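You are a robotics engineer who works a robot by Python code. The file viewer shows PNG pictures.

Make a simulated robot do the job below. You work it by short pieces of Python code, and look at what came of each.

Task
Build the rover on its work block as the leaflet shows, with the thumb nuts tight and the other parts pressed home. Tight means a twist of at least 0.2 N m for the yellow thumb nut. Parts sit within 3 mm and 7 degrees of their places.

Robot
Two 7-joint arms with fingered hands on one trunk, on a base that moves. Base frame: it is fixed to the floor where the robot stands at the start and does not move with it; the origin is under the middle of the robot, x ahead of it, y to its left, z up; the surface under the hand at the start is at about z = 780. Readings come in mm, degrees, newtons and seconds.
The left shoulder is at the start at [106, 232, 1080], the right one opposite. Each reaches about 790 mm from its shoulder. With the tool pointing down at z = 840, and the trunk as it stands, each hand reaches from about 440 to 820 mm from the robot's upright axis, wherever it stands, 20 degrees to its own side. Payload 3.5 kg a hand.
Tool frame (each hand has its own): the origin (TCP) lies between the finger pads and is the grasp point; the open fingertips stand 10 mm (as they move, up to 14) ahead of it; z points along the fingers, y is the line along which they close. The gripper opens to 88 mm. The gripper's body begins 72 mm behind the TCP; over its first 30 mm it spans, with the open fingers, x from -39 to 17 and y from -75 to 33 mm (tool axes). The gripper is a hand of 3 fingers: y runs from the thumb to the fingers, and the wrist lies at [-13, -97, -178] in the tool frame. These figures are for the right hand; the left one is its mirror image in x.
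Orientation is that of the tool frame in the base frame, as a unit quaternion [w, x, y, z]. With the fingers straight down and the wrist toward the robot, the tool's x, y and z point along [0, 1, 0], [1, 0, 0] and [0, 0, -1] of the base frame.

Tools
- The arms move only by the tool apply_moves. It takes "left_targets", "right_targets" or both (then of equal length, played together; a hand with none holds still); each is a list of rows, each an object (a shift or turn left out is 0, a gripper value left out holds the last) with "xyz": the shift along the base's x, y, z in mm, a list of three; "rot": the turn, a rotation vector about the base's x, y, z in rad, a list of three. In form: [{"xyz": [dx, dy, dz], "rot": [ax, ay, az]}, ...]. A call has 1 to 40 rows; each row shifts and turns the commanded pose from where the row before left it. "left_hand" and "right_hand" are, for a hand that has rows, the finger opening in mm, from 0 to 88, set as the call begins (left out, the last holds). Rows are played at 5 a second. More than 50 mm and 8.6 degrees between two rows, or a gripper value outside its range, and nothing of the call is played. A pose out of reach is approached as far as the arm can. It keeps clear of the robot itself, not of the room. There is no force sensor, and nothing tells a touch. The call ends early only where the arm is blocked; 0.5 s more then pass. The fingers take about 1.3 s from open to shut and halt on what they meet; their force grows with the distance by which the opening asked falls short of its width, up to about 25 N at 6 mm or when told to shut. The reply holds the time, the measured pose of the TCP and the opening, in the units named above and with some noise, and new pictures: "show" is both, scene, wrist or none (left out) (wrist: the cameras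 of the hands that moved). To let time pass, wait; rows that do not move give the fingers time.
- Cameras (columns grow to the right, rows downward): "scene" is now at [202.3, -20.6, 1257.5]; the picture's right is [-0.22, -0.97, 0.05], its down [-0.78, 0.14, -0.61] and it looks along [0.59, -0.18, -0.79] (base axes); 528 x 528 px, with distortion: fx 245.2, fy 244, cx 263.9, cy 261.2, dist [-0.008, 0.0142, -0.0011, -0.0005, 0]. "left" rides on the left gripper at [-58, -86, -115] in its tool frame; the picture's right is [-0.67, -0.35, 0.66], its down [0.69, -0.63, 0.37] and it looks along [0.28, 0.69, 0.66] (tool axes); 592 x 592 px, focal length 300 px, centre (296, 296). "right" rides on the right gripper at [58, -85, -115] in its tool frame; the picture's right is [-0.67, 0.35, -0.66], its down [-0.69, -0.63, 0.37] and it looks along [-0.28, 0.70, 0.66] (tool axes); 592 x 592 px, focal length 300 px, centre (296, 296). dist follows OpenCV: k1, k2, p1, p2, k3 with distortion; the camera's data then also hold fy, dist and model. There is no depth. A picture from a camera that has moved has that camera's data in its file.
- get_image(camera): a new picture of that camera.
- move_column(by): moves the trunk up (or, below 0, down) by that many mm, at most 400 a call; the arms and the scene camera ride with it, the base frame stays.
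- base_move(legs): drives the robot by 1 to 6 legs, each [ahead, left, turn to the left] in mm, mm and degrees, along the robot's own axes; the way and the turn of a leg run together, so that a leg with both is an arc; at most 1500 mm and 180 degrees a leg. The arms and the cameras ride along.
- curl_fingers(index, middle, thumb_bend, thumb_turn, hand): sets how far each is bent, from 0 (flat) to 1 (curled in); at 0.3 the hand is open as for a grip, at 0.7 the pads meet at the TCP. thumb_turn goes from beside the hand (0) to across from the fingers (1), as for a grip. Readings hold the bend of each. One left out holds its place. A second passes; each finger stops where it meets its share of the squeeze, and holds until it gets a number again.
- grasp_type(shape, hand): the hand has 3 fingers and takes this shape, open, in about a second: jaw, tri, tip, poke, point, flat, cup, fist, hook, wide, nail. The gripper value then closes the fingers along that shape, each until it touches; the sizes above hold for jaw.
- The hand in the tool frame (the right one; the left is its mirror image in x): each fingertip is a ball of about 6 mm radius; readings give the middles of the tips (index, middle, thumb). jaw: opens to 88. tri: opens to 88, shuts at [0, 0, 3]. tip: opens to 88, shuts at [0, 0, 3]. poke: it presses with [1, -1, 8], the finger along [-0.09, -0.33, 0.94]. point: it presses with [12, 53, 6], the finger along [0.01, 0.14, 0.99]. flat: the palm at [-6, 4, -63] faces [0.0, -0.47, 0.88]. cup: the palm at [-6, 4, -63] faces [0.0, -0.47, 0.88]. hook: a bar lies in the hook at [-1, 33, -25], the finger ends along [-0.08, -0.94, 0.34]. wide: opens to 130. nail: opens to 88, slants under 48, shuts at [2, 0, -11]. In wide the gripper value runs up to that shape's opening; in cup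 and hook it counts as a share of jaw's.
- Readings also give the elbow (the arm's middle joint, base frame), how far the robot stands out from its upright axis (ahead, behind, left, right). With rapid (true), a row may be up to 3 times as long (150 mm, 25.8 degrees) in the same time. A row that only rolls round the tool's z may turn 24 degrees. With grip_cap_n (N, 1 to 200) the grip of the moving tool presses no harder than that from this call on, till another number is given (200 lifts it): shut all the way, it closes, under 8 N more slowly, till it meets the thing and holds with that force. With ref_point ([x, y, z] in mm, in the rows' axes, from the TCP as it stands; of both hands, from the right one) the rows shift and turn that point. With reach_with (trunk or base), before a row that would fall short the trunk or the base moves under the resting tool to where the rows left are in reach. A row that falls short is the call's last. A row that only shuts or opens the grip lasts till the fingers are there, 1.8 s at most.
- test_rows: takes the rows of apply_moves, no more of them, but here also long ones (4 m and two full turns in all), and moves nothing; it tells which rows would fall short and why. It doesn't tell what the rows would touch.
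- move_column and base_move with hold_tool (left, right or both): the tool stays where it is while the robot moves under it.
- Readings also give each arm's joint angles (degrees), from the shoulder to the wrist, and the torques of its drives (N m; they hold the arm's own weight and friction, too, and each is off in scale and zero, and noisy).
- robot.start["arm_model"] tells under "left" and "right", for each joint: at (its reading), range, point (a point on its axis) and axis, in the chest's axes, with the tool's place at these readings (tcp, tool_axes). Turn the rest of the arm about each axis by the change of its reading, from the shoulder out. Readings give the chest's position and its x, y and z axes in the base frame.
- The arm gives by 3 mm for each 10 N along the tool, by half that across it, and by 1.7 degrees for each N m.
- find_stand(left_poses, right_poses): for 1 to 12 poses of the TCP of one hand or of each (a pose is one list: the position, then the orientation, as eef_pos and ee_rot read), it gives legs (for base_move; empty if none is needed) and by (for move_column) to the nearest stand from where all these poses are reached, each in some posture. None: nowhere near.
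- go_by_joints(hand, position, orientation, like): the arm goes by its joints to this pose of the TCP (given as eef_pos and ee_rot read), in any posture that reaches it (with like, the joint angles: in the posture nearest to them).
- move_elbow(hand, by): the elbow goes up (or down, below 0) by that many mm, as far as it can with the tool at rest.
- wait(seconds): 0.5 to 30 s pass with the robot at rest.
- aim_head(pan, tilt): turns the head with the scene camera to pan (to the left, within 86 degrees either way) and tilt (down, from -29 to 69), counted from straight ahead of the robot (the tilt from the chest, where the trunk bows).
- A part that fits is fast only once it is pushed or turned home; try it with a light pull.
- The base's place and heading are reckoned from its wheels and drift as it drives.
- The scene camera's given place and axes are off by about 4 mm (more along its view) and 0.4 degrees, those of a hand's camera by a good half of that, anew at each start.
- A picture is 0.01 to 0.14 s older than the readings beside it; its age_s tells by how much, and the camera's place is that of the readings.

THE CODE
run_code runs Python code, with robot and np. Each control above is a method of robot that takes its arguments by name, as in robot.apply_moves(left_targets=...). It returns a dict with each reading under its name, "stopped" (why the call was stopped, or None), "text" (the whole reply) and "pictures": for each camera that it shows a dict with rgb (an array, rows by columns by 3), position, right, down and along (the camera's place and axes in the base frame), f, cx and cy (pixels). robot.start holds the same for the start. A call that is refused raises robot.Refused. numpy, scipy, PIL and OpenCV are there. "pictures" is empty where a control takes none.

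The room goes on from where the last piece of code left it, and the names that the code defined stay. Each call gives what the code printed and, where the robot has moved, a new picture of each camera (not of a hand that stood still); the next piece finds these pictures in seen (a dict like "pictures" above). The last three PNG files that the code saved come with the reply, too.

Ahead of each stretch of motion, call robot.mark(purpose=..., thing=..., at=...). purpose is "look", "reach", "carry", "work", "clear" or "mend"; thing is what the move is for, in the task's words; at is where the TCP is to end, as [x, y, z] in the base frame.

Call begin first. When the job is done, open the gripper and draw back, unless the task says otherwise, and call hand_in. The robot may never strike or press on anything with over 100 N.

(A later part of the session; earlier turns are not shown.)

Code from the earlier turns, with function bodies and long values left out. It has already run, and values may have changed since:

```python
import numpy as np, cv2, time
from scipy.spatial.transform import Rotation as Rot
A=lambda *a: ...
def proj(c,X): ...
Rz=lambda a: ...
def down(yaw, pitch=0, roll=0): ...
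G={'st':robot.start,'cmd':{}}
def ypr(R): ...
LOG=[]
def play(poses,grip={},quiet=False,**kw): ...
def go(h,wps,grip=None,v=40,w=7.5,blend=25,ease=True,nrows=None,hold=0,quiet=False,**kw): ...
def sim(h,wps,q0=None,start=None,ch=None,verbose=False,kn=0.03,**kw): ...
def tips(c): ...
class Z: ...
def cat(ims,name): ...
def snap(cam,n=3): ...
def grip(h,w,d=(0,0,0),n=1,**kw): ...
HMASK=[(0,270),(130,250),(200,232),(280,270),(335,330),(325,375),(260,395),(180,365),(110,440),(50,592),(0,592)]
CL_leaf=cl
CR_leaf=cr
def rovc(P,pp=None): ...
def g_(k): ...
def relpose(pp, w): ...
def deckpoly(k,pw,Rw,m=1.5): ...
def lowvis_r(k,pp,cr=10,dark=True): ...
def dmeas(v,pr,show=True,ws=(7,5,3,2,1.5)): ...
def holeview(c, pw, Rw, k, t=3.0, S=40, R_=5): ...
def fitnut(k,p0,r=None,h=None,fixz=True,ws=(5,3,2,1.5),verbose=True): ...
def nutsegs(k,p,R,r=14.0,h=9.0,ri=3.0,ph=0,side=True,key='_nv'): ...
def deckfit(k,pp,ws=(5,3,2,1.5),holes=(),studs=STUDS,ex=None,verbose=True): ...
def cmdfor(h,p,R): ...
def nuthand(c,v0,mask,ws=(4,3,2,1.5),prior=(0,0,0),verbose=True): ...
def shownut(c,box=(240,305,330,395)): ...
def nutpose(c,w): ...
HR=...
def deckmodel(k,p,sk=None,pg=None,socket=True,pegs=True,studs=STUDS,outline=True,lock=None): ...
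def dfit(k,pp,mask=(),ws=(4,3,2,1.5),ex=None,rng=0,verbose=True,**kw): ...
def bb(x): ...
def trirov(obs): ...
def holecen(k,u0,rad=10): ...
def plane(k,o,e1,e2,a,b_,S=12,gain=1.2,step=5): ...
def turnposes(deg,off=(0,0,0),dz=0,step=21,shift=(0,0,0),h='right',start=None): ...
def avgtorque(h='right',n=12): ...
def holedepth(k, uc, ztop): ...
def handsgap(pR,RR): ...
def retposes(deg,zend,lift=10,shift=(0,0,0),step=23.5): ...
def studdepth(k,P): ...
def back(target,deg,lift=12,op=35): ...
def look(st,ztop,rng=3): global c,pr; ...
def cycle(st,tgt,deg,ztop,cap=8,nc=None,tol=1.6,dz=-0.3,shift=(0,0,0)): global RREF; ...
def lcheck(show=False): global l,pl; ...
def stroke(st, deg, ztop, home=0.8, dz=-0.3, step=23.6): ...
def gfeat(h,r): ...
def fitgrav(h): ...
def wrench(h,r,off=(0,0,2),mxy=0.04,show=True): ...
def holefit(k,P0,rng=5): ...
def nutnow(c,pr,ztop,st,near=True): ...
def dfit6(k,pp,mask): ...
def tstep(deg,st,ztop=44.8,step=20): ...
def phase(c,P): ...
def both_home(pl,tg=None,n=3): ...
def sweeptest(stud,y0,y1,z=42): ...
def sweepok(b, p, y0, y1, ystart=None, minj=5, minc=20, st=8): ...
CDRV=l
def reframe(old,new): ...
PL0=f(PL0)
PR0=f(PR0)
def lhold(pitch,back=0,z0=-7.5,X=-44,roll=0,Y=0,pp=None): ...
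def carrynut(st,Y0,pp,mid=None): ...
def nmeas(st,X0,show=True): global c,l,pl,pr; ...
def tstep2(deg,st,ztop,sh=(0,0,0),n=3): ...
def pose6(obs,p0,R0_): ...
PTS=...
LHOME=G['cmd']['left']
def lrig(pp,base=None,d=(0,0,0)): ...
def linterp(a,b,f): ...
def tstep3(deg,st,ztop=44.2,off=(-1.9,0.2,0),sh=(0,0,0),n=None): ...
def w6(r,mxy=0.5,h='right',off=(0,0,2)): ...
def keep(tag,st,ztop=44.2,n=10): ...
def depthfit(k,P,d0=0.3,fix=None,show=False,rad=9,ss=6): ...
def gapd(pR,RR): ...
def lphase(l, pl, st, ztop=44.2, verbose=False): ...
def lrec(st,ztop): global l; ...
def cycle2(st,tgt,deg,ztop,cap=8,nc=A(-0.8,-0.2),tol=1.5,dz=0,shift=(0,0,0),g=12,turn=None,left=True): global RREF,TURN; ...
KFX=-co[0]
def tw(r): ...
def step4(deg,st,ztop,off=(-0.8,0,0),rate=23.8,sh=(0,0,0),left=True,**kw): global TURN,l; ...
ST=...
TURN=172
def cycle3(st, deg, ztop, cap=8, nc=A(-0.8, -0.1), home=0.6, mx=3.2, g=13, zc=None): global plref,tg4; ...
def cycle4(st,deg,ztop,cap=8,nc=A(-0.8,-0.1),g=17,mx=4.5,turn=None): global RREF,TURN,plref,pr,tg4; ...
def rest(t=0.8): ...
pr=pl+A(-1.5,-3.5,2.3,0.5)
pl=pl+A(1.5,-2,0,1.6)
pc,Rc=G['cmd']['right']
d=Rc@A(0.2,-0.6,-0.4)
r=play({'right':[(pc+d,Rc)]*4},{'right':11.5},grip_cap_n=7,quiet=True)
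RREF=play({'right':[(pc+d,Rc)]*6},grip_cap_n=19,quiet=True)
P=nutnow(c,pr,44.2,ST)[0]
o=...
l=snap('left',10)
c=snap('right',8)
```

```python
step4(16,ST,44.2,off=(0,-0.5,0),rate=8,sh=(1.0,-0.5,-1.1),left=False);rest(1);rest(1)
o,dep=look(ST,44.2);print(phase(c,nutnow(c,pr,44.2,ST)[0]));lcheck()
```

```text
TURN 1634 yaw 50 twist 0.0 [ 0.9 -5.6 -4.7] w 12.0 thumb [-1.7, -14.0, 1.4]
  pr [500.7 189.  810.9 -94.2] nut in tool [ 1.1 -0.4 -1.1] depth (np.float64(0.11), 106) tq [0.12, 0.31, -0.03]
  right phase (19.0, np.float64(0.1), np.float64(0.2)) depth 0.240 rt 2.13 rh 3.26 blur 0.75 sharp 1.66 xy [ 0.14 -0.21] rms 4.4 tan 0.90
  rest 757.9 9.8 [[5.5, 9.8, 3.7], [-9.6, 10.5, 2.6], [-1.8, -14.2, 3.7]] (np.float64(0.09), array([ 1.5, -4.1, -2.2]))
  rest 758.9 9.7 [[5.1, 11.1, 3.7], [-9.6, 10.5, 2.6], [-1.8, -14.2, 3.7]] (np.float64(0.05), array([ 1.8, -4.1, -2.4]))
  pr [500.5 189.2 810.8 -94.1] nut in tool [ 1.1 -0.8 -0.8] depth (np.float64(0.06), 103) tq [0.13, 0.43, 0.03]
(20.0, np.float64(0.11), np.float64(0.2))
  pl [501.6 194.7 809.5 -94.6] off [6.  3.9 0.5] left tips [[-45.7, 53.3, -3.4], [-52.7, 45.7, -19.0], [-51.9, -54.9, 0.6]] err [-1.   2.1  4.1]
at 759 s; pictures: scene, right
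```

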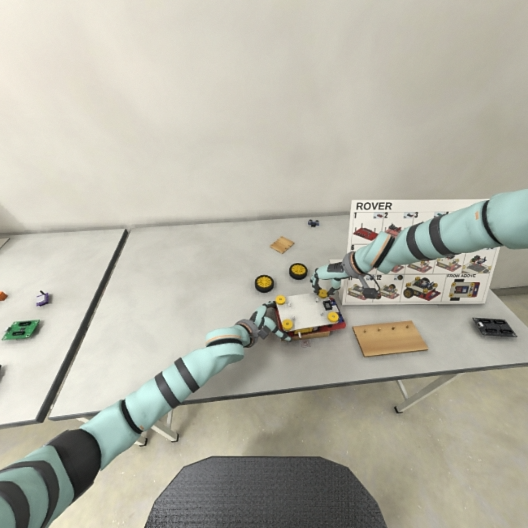

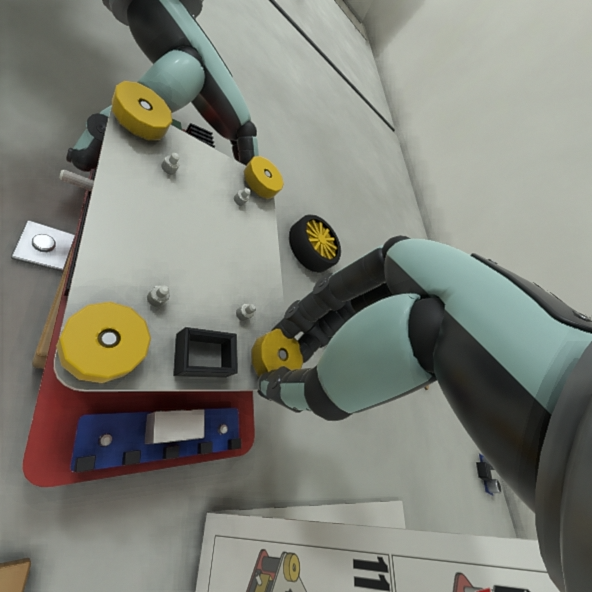

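```python
pc,Rc=G['cmd']['right'];print(pc)
r=play({'right':[(pc,Rc)]*2},{'right':33},grip_cap_n=7,quiet=True);o,dep=look(ST,44.2);print(tw(r))
d=Rc@A(o[0]+1.3,o[1]-0.2,0)*0.9
r=play({'right':[(pc+d,Rc)]},quiet=True);o,dep=look(ST,44.2);print(tw(r),phase(c,nutnow(c,pr,44.2,ST)[0]))
r=play({'right':[(pc+d,Rc)]},{'right':17},grip_cap_n=6,quiet=True);print(r['t'],r['right_gripper_width'],r['right_fingertips'],tw(r))
rest(0.6);o,dep=look(ST,44.2)
```

```text
[532.43 130.85 855.3 ]
  pr [500.4 190.5 811.4 -94.1] nut in tool [ 1.1 -1.2 -0.3] depth (np.float64(0.0), 121) tq [0.19, 0.1, 0.0]
(np.float64(0.04), array([-0.4, -3. , -3. ]))
  pr [500.5 190.4 811.8 -94.1] nut in tool [-0.9 -0.3 -1.1] depth (np.float64(0.0), 124) tq [0.26, 0.02, -0.01]
(np.float64(0.05), array([-0.6, -2. , -1.6])) (19.0, np.float64(0.08), np.float64(0.18))
763.0 20.7 [[4.9, 15.3, 3.2], [-8.7, 16.4, 2.9], [-0.1, -17.8, 3.1]] (np.float64(0.07), array([-0.1, -3.1, -3.8]))
  rest 763.6 20.7 [[4.9, 15.3, 3.2], [-8.7, 16.4, 2.9], [0.3, -15.8, 2.3]] (np.float64(0.01), array([-0.5, -2.6, -3.8]))
  pr [501.3 191.3 811.8 -93.5] nut in tool [-1.4  1.4 -1.5] depth (np.float64(0.0), 122) tq [0.26, 0.13, -0.02]
at 764 s; pictures: scene, right
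```

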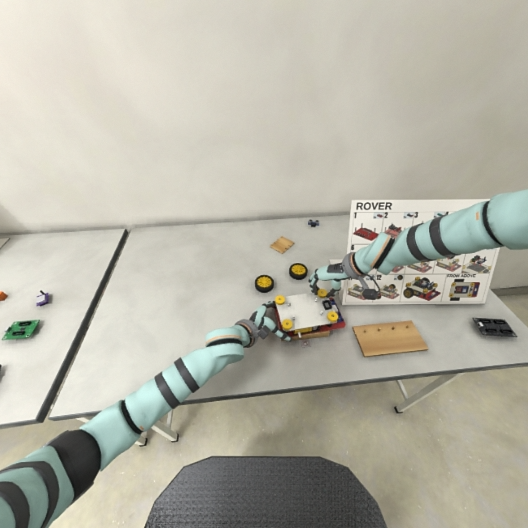

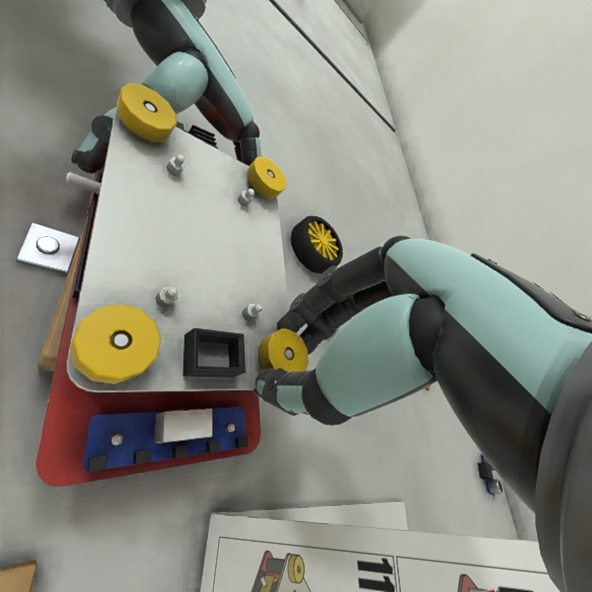

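```python
import inspect
c=snap('right');l=snap('left');s=snap('scene')
from PIL import Image
cat
Image.fromarray(np.hstack([c['rgb'],l['rgb']]).astype(np.uint8)).save('a.png')
Image.fromarray(s['rgb'].astype(np.uint8)).save('b.png')
print(G['st']['text'])
print(TURN,ST,pl,pr)
```

```text
t: 763.6
left_eef_pos: [507.1, 245.9, 802.1]
left_ee_rot: [0.303, 0.646, 0.601, -0.361]
left_gripper_width: 92.6
left_shape: wide
left_bend: [0.3, 0.34, 0.14, 0.94]
left_fingertips: [[-6.5, 51.1, 1.0], [8.7, 44.3, 4.4], [-5.6, -56.9, -2.1]]
left_joint angles: [24.7, 16.9, -44.3, 91.2, 16.4, -36.7, 99.7]
left_joint torques: [4.67, 1.67, 0.26, 0.56, -0.21, -0.95, -0.3]
left_elbow: [294.6, 664.1, 911.0]
right_eef_pos: [533.2, 132.4, 854.5]
right_ee_rot: [0.001, 0.339, 0.941, -0.001]
right_gripper_width: 20.7
right_shape: wide
right_bend: [0.61, 0.62, 0.61, 1.0]
right_fingertips: [[4.9, 15.3, 3.2], [-8.7, 16.4, 2.9], [0.3, -15.8, 2.3]]
right_joint angles: [101.9, 46.1, -133.9, 84.4, 9.0, 19.1, 79.1]
right_joint torques: [16.87, 2.88, 3.91, -2.48, 0.26, 0.13, -0.02]
right_elbow: [297.2, -1.3, 1252.8]
trunk travel left (down, up): [-259.0, 195.0]
robot x, y, heading: [59.1, 419.2, -15.1]
stands out: [570.0, 265.0, 370.0, 418.0]
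chest position: [59.4, 417.3, 1186.8]
chest axes: [[0.9615, -0.2554, -0.1011], [0.2568, 0.9665, 0.0004], [0.0976, -0.0264, 0.9949]]
head pan, tilt: [0.0, 39.9]
1634 (58, 36) [501.62 194.71 809.46 -94.57] [501.34 191.35 811.79 -93.51]
at 764 s; pictures: a.png, b.png
```

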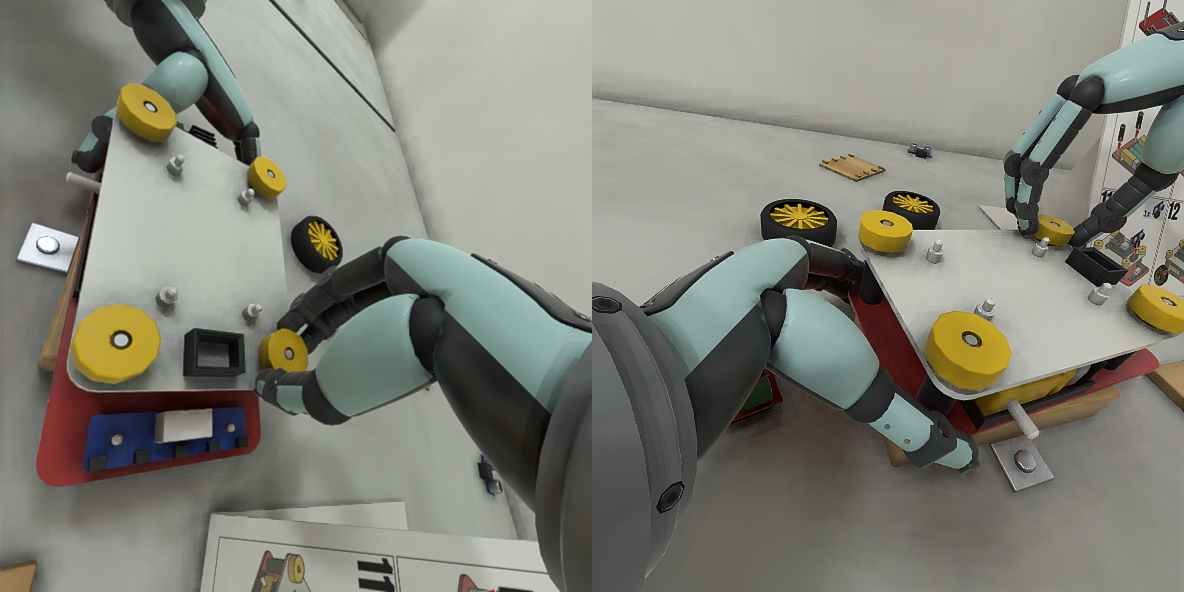

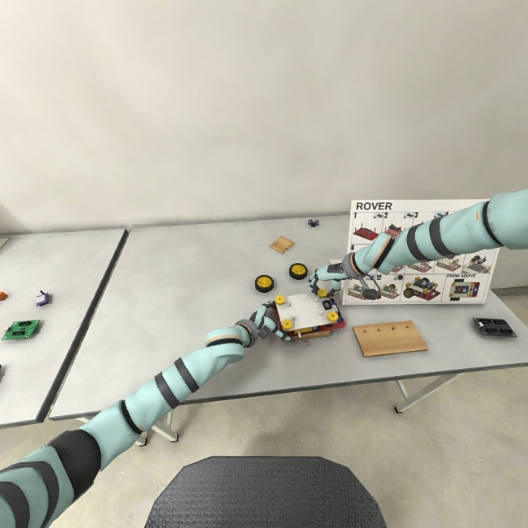

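```python
robot.mark(purpose='work',thing='front-far yellow thumb nut',at=list(map(float,G['cmd']['right'][0].round(0))))
r=grip('right',12,n=3,grip_cap_n=18);print(tw(r))
rest(1.0)
look(ST,44.2);P,_,_=nutnow(c,pr,44.2,ST);print(phase(c,P))
```

```text
t=764.6 right p=[532.  132.8 854.6] ypr=[50.3 -0.1 -0.1] err=[ 1.9  1.5 -0.7] rerr=[-0.2  0.3  0.1] w=17.7 q=[102, 46, -134, 84, 9, 19, 79] stop=None
tips [[4.6, 15.0, 3.2], [-8.8, 15.0, 3.3], [0.3, -14.9, 2.4]]
(np.float64(-0.04), array([-1.6, -3. , -3.7]))
  rest 765.6 17.2 [[4.6, 15.0, 3.2], [-8.8, 15.0, 3.3], [0.3, -14.9, 2.4]] (np.float64(0.0), array([-1.8, -2.7, -2.6]))
  pr [501.8 190.9 811.8 -93.2] nut in tool [-2.4  1.6 -1.4] depth (np.float64(0.0), 106) tq [0.15, -0.18, -0.06]
(20.0, np.float64(0.11), np.float64(0.24))
at 766 s; pictures: scene, right
```

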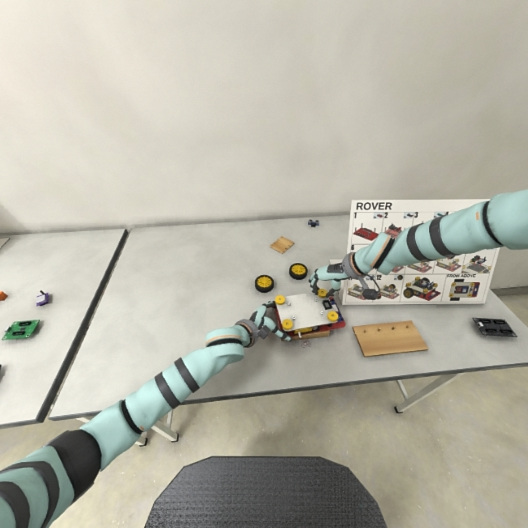

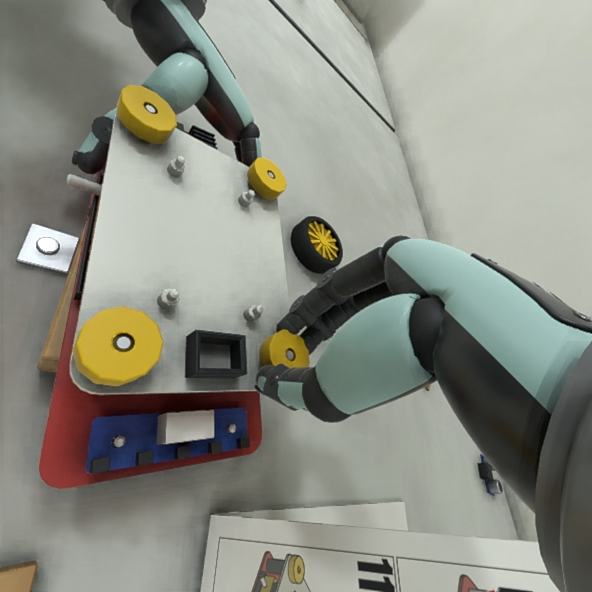

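```python
step4(16,ST,44.2,off=(-1.8,0.8,0),rate=8,left=False)
rest(0.6)
```

```text
TURN 1650 yaw 34 twist 0.07 [-6.1 -2.5 -4. ] w 16.4 thumb [-3.6, -15.0, 2.1]
  pr [502.  191.  809.9 -93.4] nut in tool [-4.2  1.4 -1.2] depth (np.float64(-0.05), 106) tq [0.01, -0.96, -0.06]
  right phase (5.0, np.float64(0.14), np.float64(0.2)) depth 0.113 rt 2.13 rh 3.26 blur 0.68 sharp 0.57 xy [ 0.16 -0.32] rms 4.2 tan 0.94
  rest 767.1 17.1 [[4.7, 12.8, 2.8], [-7.1, 16.3, 3.1], [-3.5, -14.9, 1.5]] (np.float64(0.11), array([-4.9, -2.2, -4.4]))
at 767 s; pictures: scene, right
```

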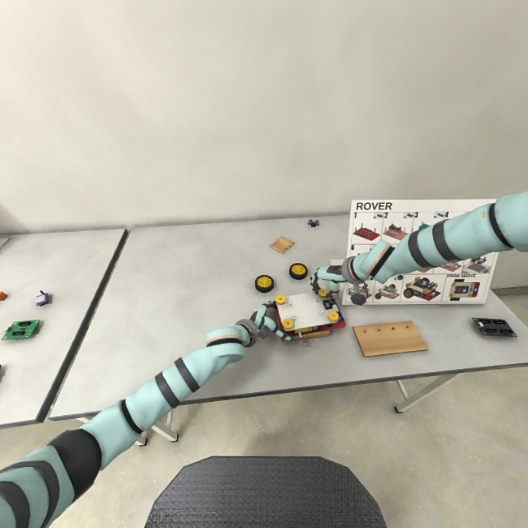

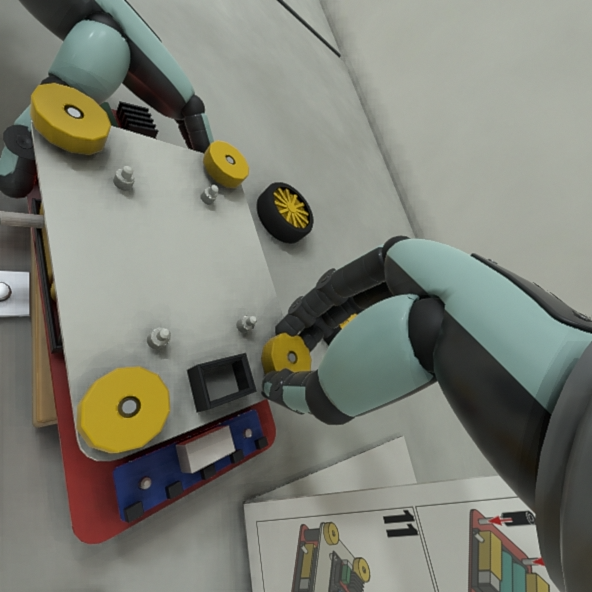

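```python
print(KFX)
for r in LOG[-14:]:
    print(r['t'],ypr(Rot.from_quat(np.roll(r['right_ee_rot'],-1)).as_matrix())[0].round(0),r['right_gripper_width'],r['right_fingertips'],tw(r))
```

```text
0.015153955309134031
752.7 66.0 29.7 [[6.2, 21.0, 4.2], [-8.7, 20.9, 2.7], [-0.3, -21.9, 1.4]] (np.float64(-0.03), array([-0.9, -2.9, -0.7]))
754.4 66.0 13.7 [[4.9, 11.6, 3.6], [-9.2, 9.9, 3.5], [-2.0, -14.8, 2.5]] (np.float64(-0.06), array([ 0.9, -3.1, -1.3]))
756.1 66.0 11.1 [[6.1, 11.4, 4.0], [-9.1, 10.8, 4.1], [-1.4, -16.0, 2.0]] (np.float64(-0.03), array([ 0.4, -3. ,  0.5]))
756.9 50.0 12.0 [[5.6, 10.7, 3.8], [-9.6, 9.9, 3.1], [-1.7, -14.0, 1.4]] (np.float64(0.0), array([ 0.9, -5.6, -4.7]))
757.9 50.0 9.8 [[5.5, 9.8, 3.7], [-9.6, 10.5, 2.6], [-1.8, -14.2, 3.7]] (np.float64(0.09), array([ 1.5, -4.1, -2.2]))
758.9 50.0 9.7 [[5.1, 11.1, 3.7], [-9.6, 10.5, 2.6], [-1.8, -14.2, 3.7]] (np.float64(0.05), array([ 1.8, -4.1, -2.4]))
761.1 50.0 31.9 [[5.4, 21.6, 3.1], [-9.4, 21.8, 3.0], [-0.2, -23.7, 3.0]] (np.float64(0.04), array([-0.4, -3. , -3. ]))
761.7 50.0 31.9 [[5.4, 21.6, 3.1], [-9.4, 21.8, 3.0], [-0.2, -23.7, 3.0]] (np.float64(0.05), array([-0.6, -2. , -1.6]))
763.0 50.0 20.7 [[4.9, 15.3, 3.2], [-8.7, 16.4, 2.9], [-0.1, -17.8, 3.1]] (np.float64(0.07), array([-0.1, -3.1, -3.8]))
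763.6 50.0 20.7 [[4.9, 15.3, 3.2], [-8.7, 16.4, 2.9], [0.3, -15.8, 2.3]] (np.float64(0.01), array([-0.5, -2.6, -3.8]))
764.6 50.0 17.7 [[4.6, 15.0, 3.2], [-8.8, 15.0, 3.3], [0.3, -14.9, 2.4]] (np.float64(-0.04), array([-1.6, -3. , -3.7]))
765.6 50.0 17.2 [[4.6, 15.0, 3.2], [-8.8, 15.0, 3.3], [0.3, -14.9, 2.4]] (np.float64(0.0), array([-1.8, -2.7, -2.6]))
766.5 35.0 16.4 [[4.7, 12.8, 2.8], [-8.0, 15.9, 3.5], [-3.6, -15.0, 2.1]] (np.float64(0.07), array([-6.1, -2.5, -4. ]))
767.1 35.0 17.1 [[4.7, 12.8, 2.8], [-7.1, 16.3, 3.1], [-3.5, -14.9, 1.5]] (np.float64(0.11), array([-4.9, -2.2, -4.4]))
at 767 s; pictures: none, as the robot has not moved
```

```python
step4(10,ST,44.2,off=(-2.5,1,0),rate=5,left=False)
rest(0.8)
```

```text
TURN 1660 yaw 24 twist 0.19 [-5.8  1.1 -2.4] w 17.2 thumb [-3.7, -15.1, 2.0]
  pr [501.6 189.8 811.  -93.7] nut in tool [-5.1  1.2 -1. ] depth (np.float64(0.0), 113) tq [-0.01, -1.03, 0.06]
  right phase (14.0, np.float64(0.13), np.float64(0.21)) depth 0.054 rt 2.13 rh 3.26 blur 0.75 sharp 1.30 xy [ 0.11 -0.23] rms 3.8 tan 0.95
  rest 768.7 16.5 [[4.7, 12.8, 2.8], [-9.7, 14.6, 3.1], [-2.1, -14.8, 1.9]] (np.float64(0.23), array([-4.4, -0.7, -3.3]))
at 769 s; pictures: scene, right
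```

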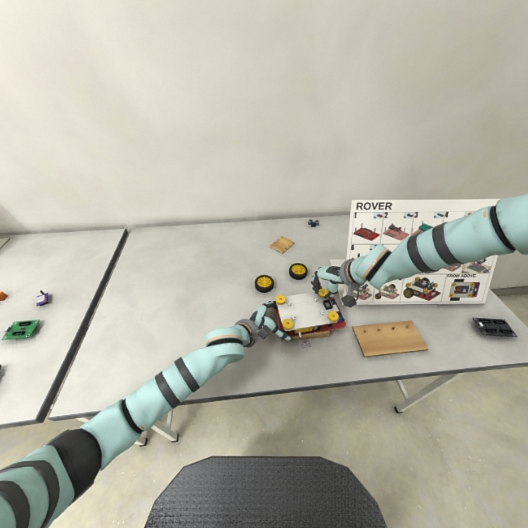

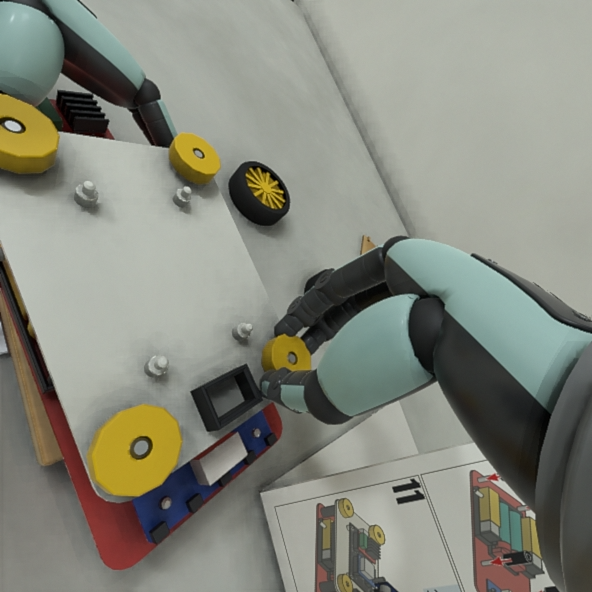

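```python
rest(1.0);rest(0.8)
look(ST,44.2);P,_,_=nutnow(c,pr,44.2,ST);print(phase(c,P))
z=Z(c,(220,290,360,440),5);z.save('a.png')
```

```text
rest 769.7 16.5 [[4.7, 12.8, 2.8], [-9.7, 14.6, 3.1], [0.2, -14.5, 2.5]] (np.float64(0.18), array([-4.1, -0.3, -3.4]))
  rest 770.5 16.5 [[4.7, 12.8, 2.8], [-9.7, 14.6, 3.1], [0.2, -14.5, 2.5]] (np.float64(0.24), array([-4.2, -0.4, -3.4]))
  pr [501.5 190.1 809.7 -93.8] nut in tool [-4.4  1.3 -0.7] depth (np.float64(-0.11), 95) tq [0.15, -0.69, 0.12]
(13.0, np.float64(0.14), np.float64(0.19))
at 771 s; pictures: scene, a.png
```

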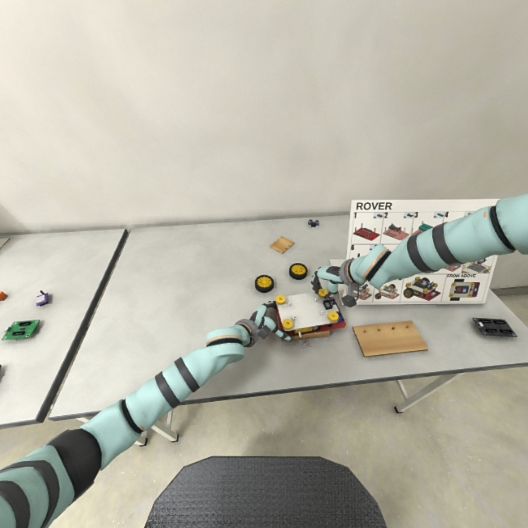

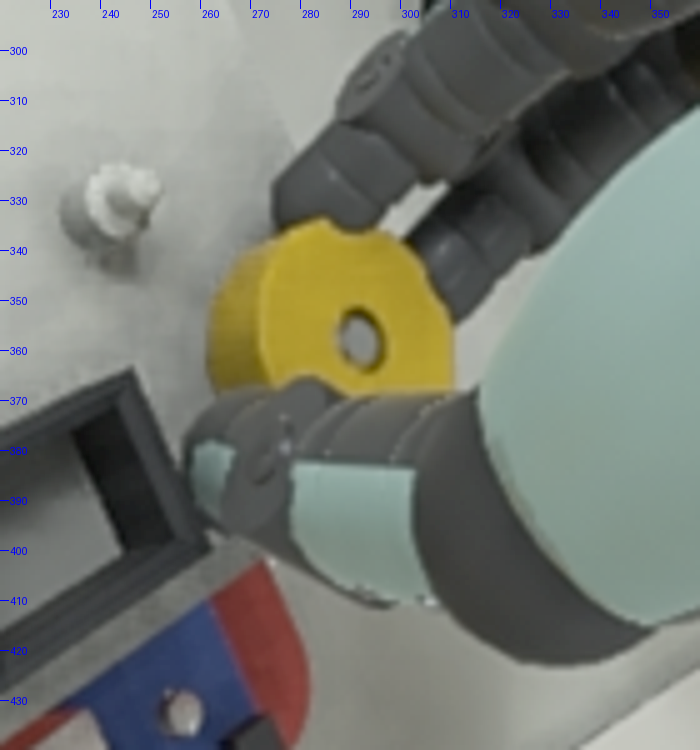

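```python
step4(5,ST,44.2,off=(-3,1,0),rate=2.5,left=False)
rest(0.6)
```

```text
TURN 1665 yaw 19 twist 0.01 [-6.6 -1.1 -2.4] w 14.1 thumb [10.7, 2.5, -3.1]
  pr [498.8 188.4 810.  -95.8] nut in tool [-2.  -5.6 -1.1] depth (np.float64(-1.24), 0) tq [-0.08, -1.24, -0.14]
  right phase (8.0, np.float64(0.0), np.float64(0.0)) depth 0.510 rt 2.13 rh 3.26 blur 0.04 sharp -1.13 xy [-1.23  0.9 ] rms 7.1 tan 0.89
  rest 772.0 10.0 [[4.5, 7.2, 1.8], [-8.6, 10.2, 1.9], [10.4, 0.9, -1.5]] (np.float64(-0.04), array([-8.7, -1.1,  1.1]))
at 772 s; pictures: scene, right
```

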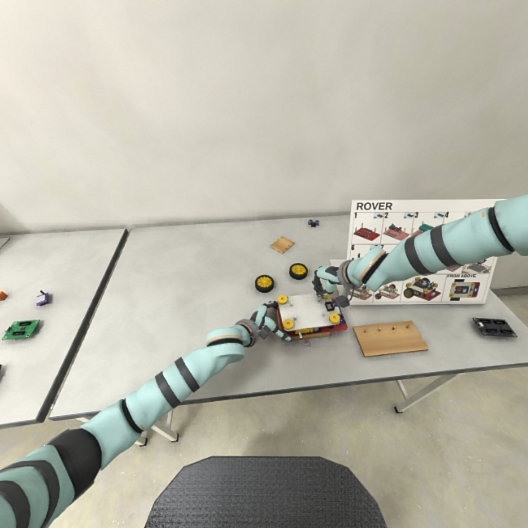

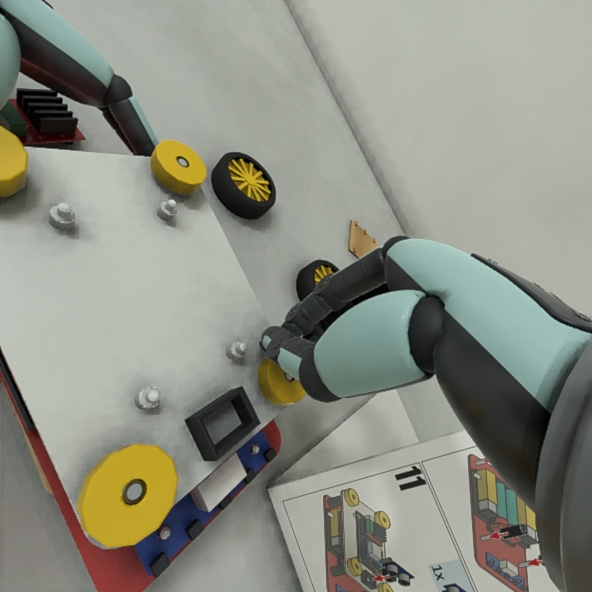

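```python
c=snap('right',4);l=snap('left',4)
print(PTS)
for y0 in (-96,-99,-102):
    q=dfit(c,A(497,187,811.8,y0),HR,rng=8,verbose=False,ex=lambda p:np.r_[(p[2]-811.8)*0.7]);print(q.round(1))
    q2=dfit(l,A(497,190,809,y0),[HMASK],rng=8,verbose=False);print('L',q2.round(1))
Image.fromarray(np.hstack([c['rgb'],l['rgb']]).astype(np.uint8)).save('a.png')
print(G['st']['left_fingertips'],G['st']['left_gripper_width'])
```

```text
[[-58.   36.5  44. ]
 [ 58.  -35.5  44. ]
 [-58.  -35.5  44. ]
 [ 58.   36.5  44. ]
 [-37.   20.4  43. ]
 [-37.  -20.4  43. ]
 [ 36.5  20.3  43. ]
 [ 36.5 -20.3  43. ]]
[497.4 187.6 811.  -96.1]
L [501.2 191.8 809.4 -96.6]
[497.4 187.6 811.  -96.1]
L [501.2 191.8 809.4 -96.6]
[497.4 187.6 811.  -96.1]
L [501.2 191.8 809.4 -96.6]
[[-7.3, 51.9, 0.8], [7.8, 44.4, 4.3], [-5.6, -56.9, -2.1]] 91.9
at 772 s; pictures: a.png
```

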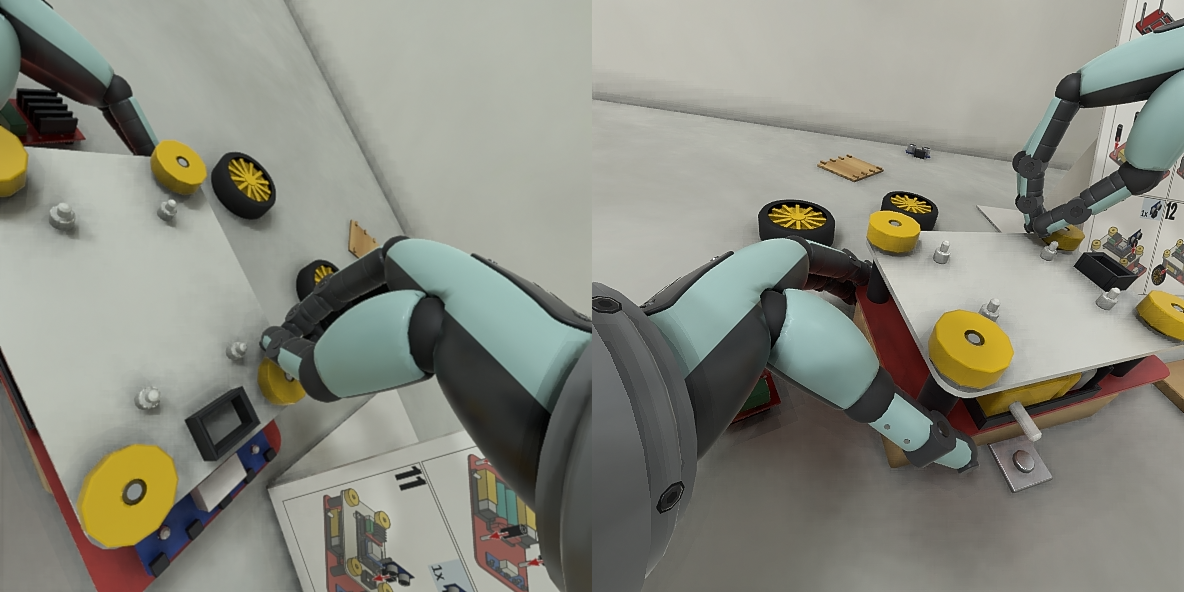

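```python
pc,Rc=G['cmd']['right']
robot.mark(purpose='clear',thing='front-far yellow thumb nut',at=list(map(float,(pc+Rc@A(4,3,-22)).round(0))))
r=play({'right':[(pc+Rc@A(2.5,2,-1),Rc),(pc+Rc@A(4,3,-7),Rc),(pc+Rc@A(4,3,-15),Rc),(pc+Rc@A(4,3,-22),Rc)]},grip_cap_n=3)
print(r['right_fingertips'],tw(r))
lcheck()
c=snap('right',4);pr=dfit(c,A(497.4,187.6,811.8,-96.1),HR,rng=6,verbose=False,ex=lambda p:np.r_[(p[2]-811.8)*0.7]);print(pr.round(1))
```

```text
t=773.3 right p=[535.2 137.  876. ] ypr=[19.3  0.1 -0.3] err=[ 3.1 -0.1 -1.3] rerr=[-0.2  0.1  0.1] w=12.6 q=[107, 48, -133, 99, 32, -15, 99] stop=None
[[5.2, 11.9, 3.6], [-8.6, 11.8, 2.9], [-0.8, -13.3, 2.8]] (np.float64(-0.02), array([-1.1, -5.6, -5.6]))
  pl [501.3 191.9 809.4 -96.5] off [8.9 4.1 0.4] left tips [[-50.9, 53.7, -3.5], [-58.3, 46.3, -18.5], [-52.4, -55.1, 0.9]] err [0.5 1.5 4.5]
[499.7 187.6 810.5 -96.1]
at 773 s; pictures: scene, right
```

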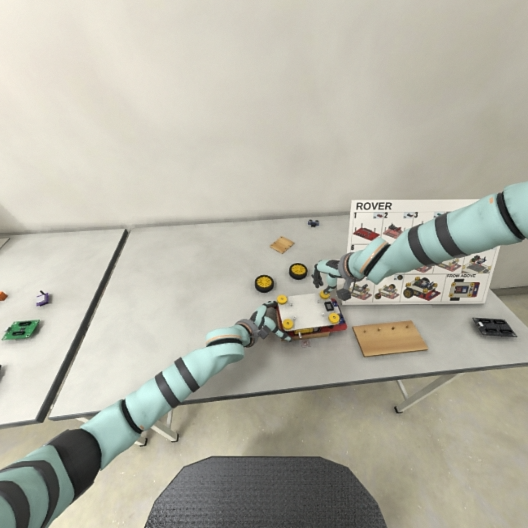

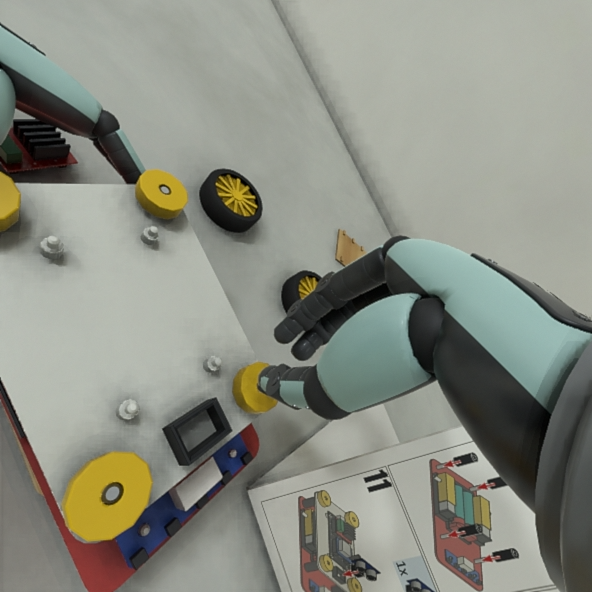

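```python
prr=A(499.7,187.6,811.8,-96.1)
Rg=down(prr[3]+180);pg=rovc((57.9,-2,43),prr);print(pg)
pc,Rc=G['cmd']['right'];print(pc,G['cmd']['left'][0],LHOME[0],ypr(G['cmd']['left'][1]),ypr(LHOME[1]))
```

```text
[491.56 130.24 854.8 ]
[532.13 137.1  877.3 ] [508.56 244.61 797.8 ] [506.07 242.   802.  ] [ -5.53  -2.3  -56.  ] [ -5.53  -2.3  -56.  ]
at 773 s; pictures: none, as the robot has not moved
```

```python
robot.mark(purpose='mend',thing='rover on its work block',at=list(map(float,pg.round(0))))
wps=[(pg+A(0,0,21),Rg)]
sim('right',wps)
r=go('right',wps,grip=33,v=20,w=8,grip_cap_n=9)
c=snap('right',4);pr=dfit(c,prr,HR,rng=6,verbose=False,ex=lambda p:np.r_[(p[2]-811.8)*0.7]);print(pr.round(1))
print(((tips(c)-pr[:3])@Rz(pr[3])).round(1))
```

```text
sim right rows 11 ok True clear leaf/wall/table [ 99. 428. 141.] jointmargin 10 q [  99.   50. -127.   80.  -21.   49.   62.] elbow [ 283.  -14. 1243.]
t=775.8 right p=[492.7 129.6 874.1] ypr=[84.1 -0.2 -0.1] err=[ 1.1 -0.6 -1.7] rerr=[-0.3 -0.   0.2] w=31.0 q=[103, 49, -131, 82, -16, 48, 60] stop=None
[497.1 186.8 811.3 -96. ]
[[34.2 -3.8 58.4]
 [35.1 10.5 60.3]
 [80.6  1.9 59.9]]
at 776 s; pictures: scene, right
```

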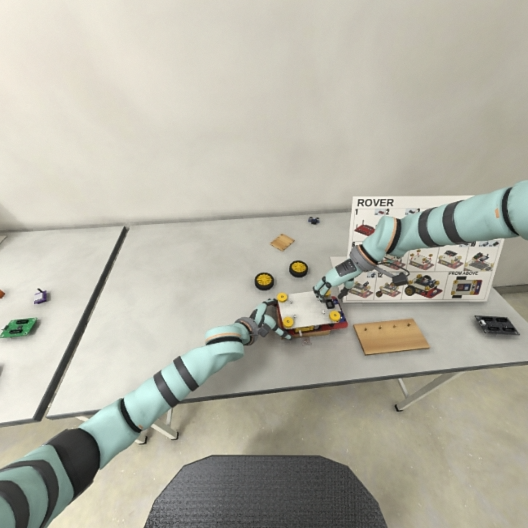

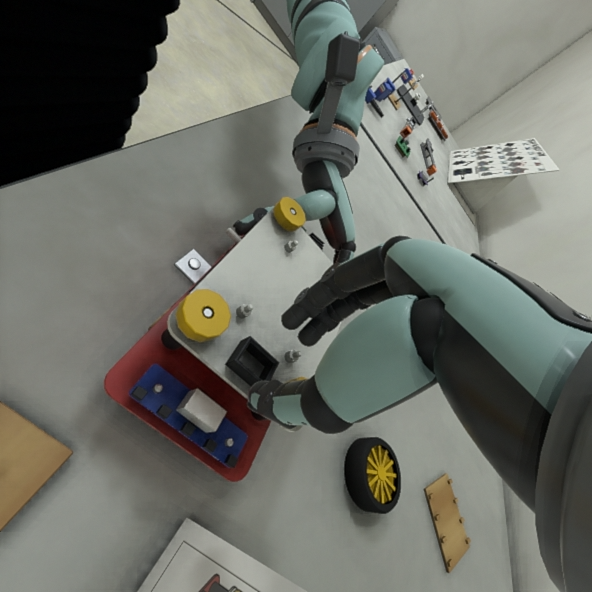

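```python
prr=A(pr[0],pr[1],811.6,pr[3])
p,R=cmdfor('right',rovc((57.9,-1.8,43.8),prr),down(prr[3]+180))
r=go('right',[(p,R)],v=10)
r=grip('right',5,n=6,grip_cap_n=9)
c=snap('right',4);pr=dfit(c,prr,HR,rng=3,verbose=False,ex=lambda p:np.r_[(p[2]-811.6)*0.7]);print(pr.round(1))
print(((tips(c)-pr[:3])@Rz(pr[3])).round(1));lcheck()
```

```text
t=776.8 right p=[491.8 131.1 856.5] ypr=[84.  -0.1 -0.1] err=[ 3.7  1.  -0.6] rerr=[-0.4 -0.2  0.3] w=31.0 q=[100, 48, -130, 81, -16, 46, 59] stop=None
t=778.6 right p=[489.6 131.8 855.3] ypr=[84.  -0.2 -0. ] err=[ 1.5  1.7 -1.8] rerr=[-0.4 -0.   0.2] w=10.7 q=[101, 48, -130, 81, -16, 46, 59] stop=None
tips [[4.3, 14.2, 4.1], [-9.2, 15.2, 3.9], [-0.5, -13.9, 3.0]]
[497.2 188.3 810.3 -96.1]
[[42.8 -5.9 40.9]
 [41.8  7.6 41.1]
 [70.9 -1.1 42.1]]
  pl [500.6 193.3 808.5 -96.6] off [ 7.6  3.1 -0.5] left tips [[-51.3, 52.2, -2.4], [-58.4, 47.1, -18.1], [-52.5, -54.9, 0.7]] err [-0.   3.   3.4]
at 779 s; pictures: scene, right
```

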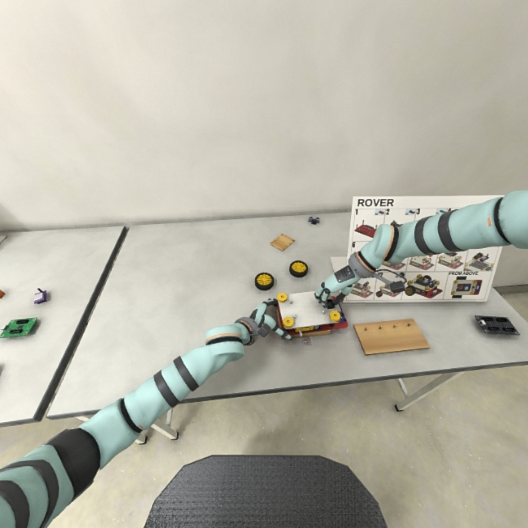

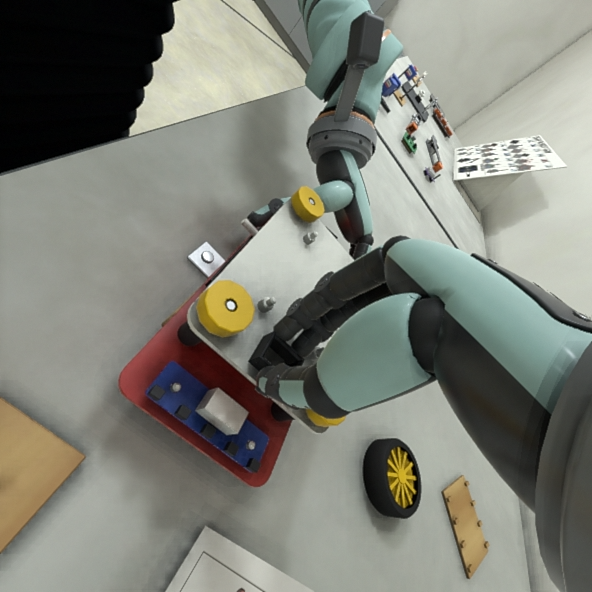

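```python
def rigid(pose,a,b):
    Rr=Rz(b[3]-a[3]);q=A(b[0],b[1],0)+Rr@(pose[0]-A(a[0],a[1],0));return q,Rr@pose[1]
tl=rigid(G['cmd']['left'],pl,PL0);tr=rigid(G['cmd']['right'],pl,PL0)
tl=(tl[0]+A(0,1.5,0.5),tl[1])
print(tl[0],tr[0])
fs=[0.12,0.35,0.65,0.88,1,1]
r=play({'left':[linterp(G['cmd']['left'],tl,f) for f in fs],'right':[linterp(G['cmd']['right'],tr,f) for f in fs]})
lcheck()
c=snap('right',4);pr=dfit(c,A(*PR0),HR,rng=5,verbose=False,ex=lambda p:np.r_[(p[2]-811.6)*0.7]);print(pr.round(1),PR0,PL0)
```

```text
[509.92 253.53 798.3 ] [482.61 138.91 857.11]
t=780.1 left p=[509.5 253.4 799.6] ypr=[ -8.9  -2.1 -56.2] err=[-0.4 -0.1  1.3] rerr=[-0.2 -0.1  0.1] w=92.2 q=[27, 22, -47, 93, 22, -35, 98] stop=None
t=780.1 right p=[484.2 137.8 855.1] ypr=[80.4  0.1 -0.1] err=[ 1.6 -1.1 -2. ] rerr=[-0.2 -0.2  0.1] w=11.2 q=[101, 49, -130, 85, -14, 41, 63] stop=None
  pl [497.8 195.7 807.  -98.9] off [ 5.7 -0.1 -2. ] left tips [[-54.3, 53.0, -2.4], [-61.4, 48.1, -18.2], [-56.6, -55.3, 1.3]] err [-0.4 -0.1  1.3]
[494.6 193.1 810.8 -98.4] [495.9  198.46 811.8  -99.55] [ 498.86  201.31  809.   -100.05]
at 780 s; pictures: scene, right, left
```

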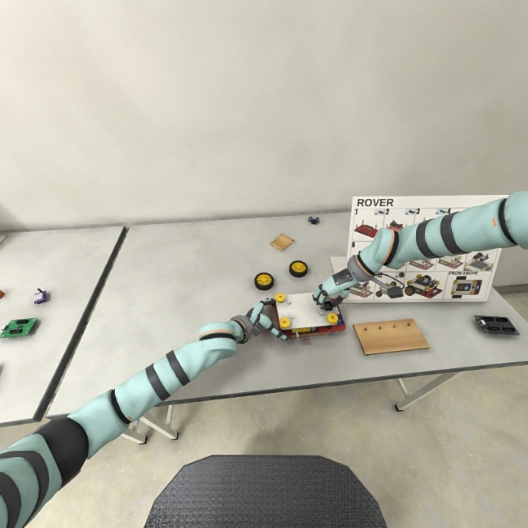

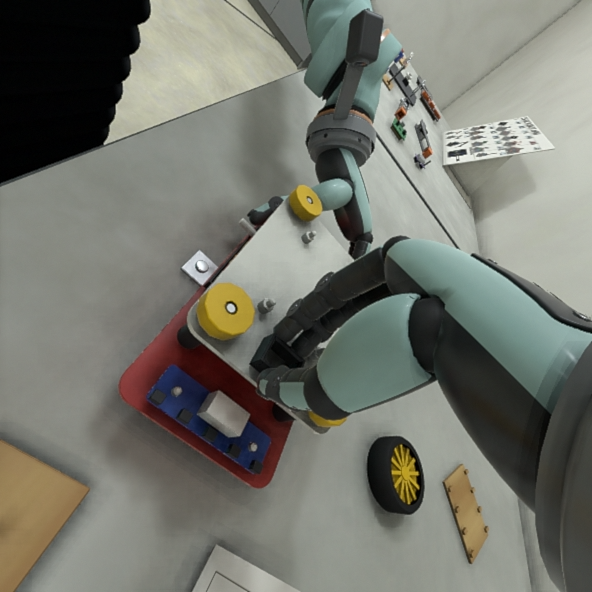

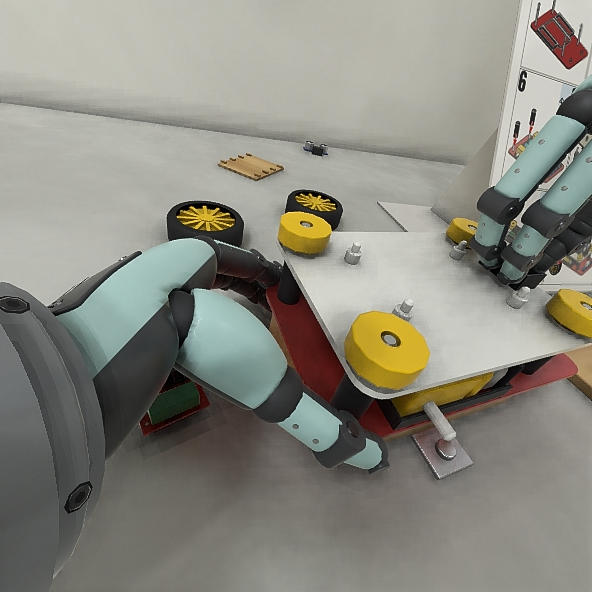

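```python
tl=rigid(G['cmd']['left'],pl,PL0);tr=rigid(G['cmd']['right'],pl,PL0)
ex=Rz(PL0[3])@A(1,0,0)
tl=(tl[0]+ex*1.5,tl[1]);tr=(tr[0]-ex*0.5,tr[1])
fs=[0.2,0.55,0.85,1,1]
r=play({'left':[linterp(G['cmd']['left'],tl,f) for f in fs],'right':[linterp(G['cmd']['right'],tr,f) for f in fs]})
pl=A(*PL0);lcheck()
c=snap('right',4);pr=dfit(c,A(*PR0),HR,rng=5,verbose=False,ex=lambda p:np.r_[(p[2]-811.6)*0.7]);print(pr.round(1),PR0,PL0)
```

```text
t=781.3 left p=[511.7 259.6 801.1] ypr=[ -9.8  -2.2 -55.9] err=[-0.2  2.2  2.8] rerr=[ 0.1 -0.1  0.2] w=91.8 q=[29, 23, -48, 92, 23, -33, 98] stop=None
t=781.3 right p=[484.8 144.6 856.2] ypr=[79.4  0.2 -0. ] err=[ 2.1 -0.7 -0.9] rerr=[-0.1 -0.1  0.2] w=10.9 q=[101, 49, -130, 85, -13, 39, 64] stop=None
  pl [499.4 204.3 808.  -99.9] off [-3.  0. -1.] left tips [[-52.2, 52.0, -3.7], [-59.3, 48.1, -17.8], [-55.2, -55.6, 0.8]] err [-0.2  2.2  2.8]
[496.  199.  811.7 -99.3] [495.9  198.46 811.8  -99.55] [ 498.86  201.31  809.   -100.05]
at 781 s; pictures: scene, right, left
```

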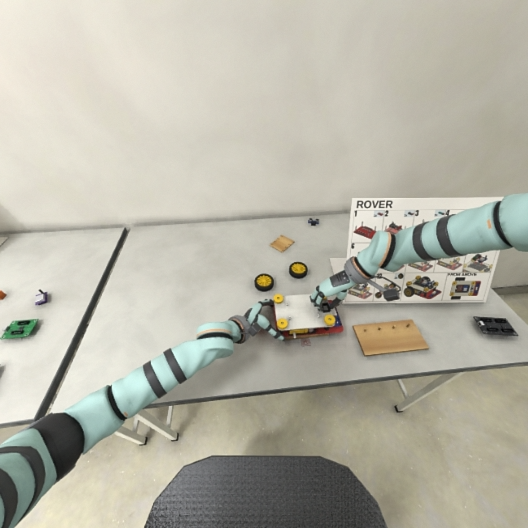

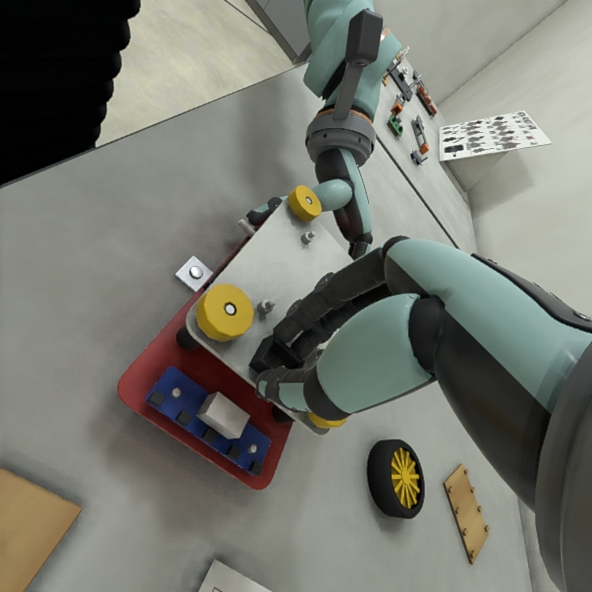

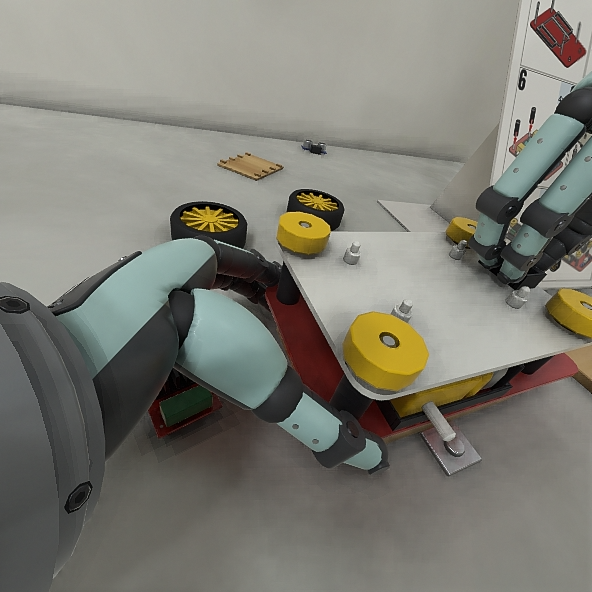

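```python
print(type(CL_leaf),CL_leaf.keys() if isinstance(CL_leaf,dict) else '')
Image.fromarray(np.hstack([CL_leaf['rgb'],CR_leaf['rgb']]).astype(np.uint8)).resize((2368,1184),Image.LANCZOS).save('a.png')
Image.fromarray(CDRV['rgb'].astype(np.uint8)).resize((1184,1184),Image.LANCZOS).save('b.png')
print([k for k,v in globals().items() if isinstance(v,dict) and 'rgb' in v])
```

```text
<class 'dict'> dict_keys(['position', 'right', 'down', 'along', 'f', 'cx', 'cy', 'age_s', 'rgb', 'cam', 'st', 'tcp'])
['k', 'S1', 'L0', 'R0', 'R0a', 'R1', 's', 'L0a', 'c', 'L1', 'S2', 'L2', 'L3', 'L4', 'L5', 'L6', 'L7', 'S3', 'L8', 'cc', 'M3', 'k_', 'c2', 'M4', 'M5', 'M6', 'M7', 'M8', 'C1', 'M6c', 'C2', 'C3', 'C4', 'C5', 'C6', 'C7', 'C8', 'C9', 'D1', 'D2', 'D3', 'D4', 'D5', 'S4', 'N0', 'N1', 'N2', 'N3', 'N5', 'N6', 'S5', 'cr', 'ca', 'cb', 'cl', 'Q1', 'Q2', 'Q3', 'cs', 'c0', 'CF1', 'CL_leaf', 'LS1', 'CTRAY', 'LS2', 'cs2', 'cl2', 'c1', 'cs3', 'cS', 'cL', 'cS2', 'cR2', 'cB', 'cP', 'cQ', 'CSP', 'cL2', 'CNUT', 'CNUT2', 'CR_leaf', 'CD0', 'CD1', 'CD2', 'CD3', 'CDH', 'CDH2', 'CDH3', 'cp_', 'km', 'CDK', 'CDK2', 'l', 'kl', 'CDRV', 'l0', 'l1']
at 781 s; pictures: b.png
```

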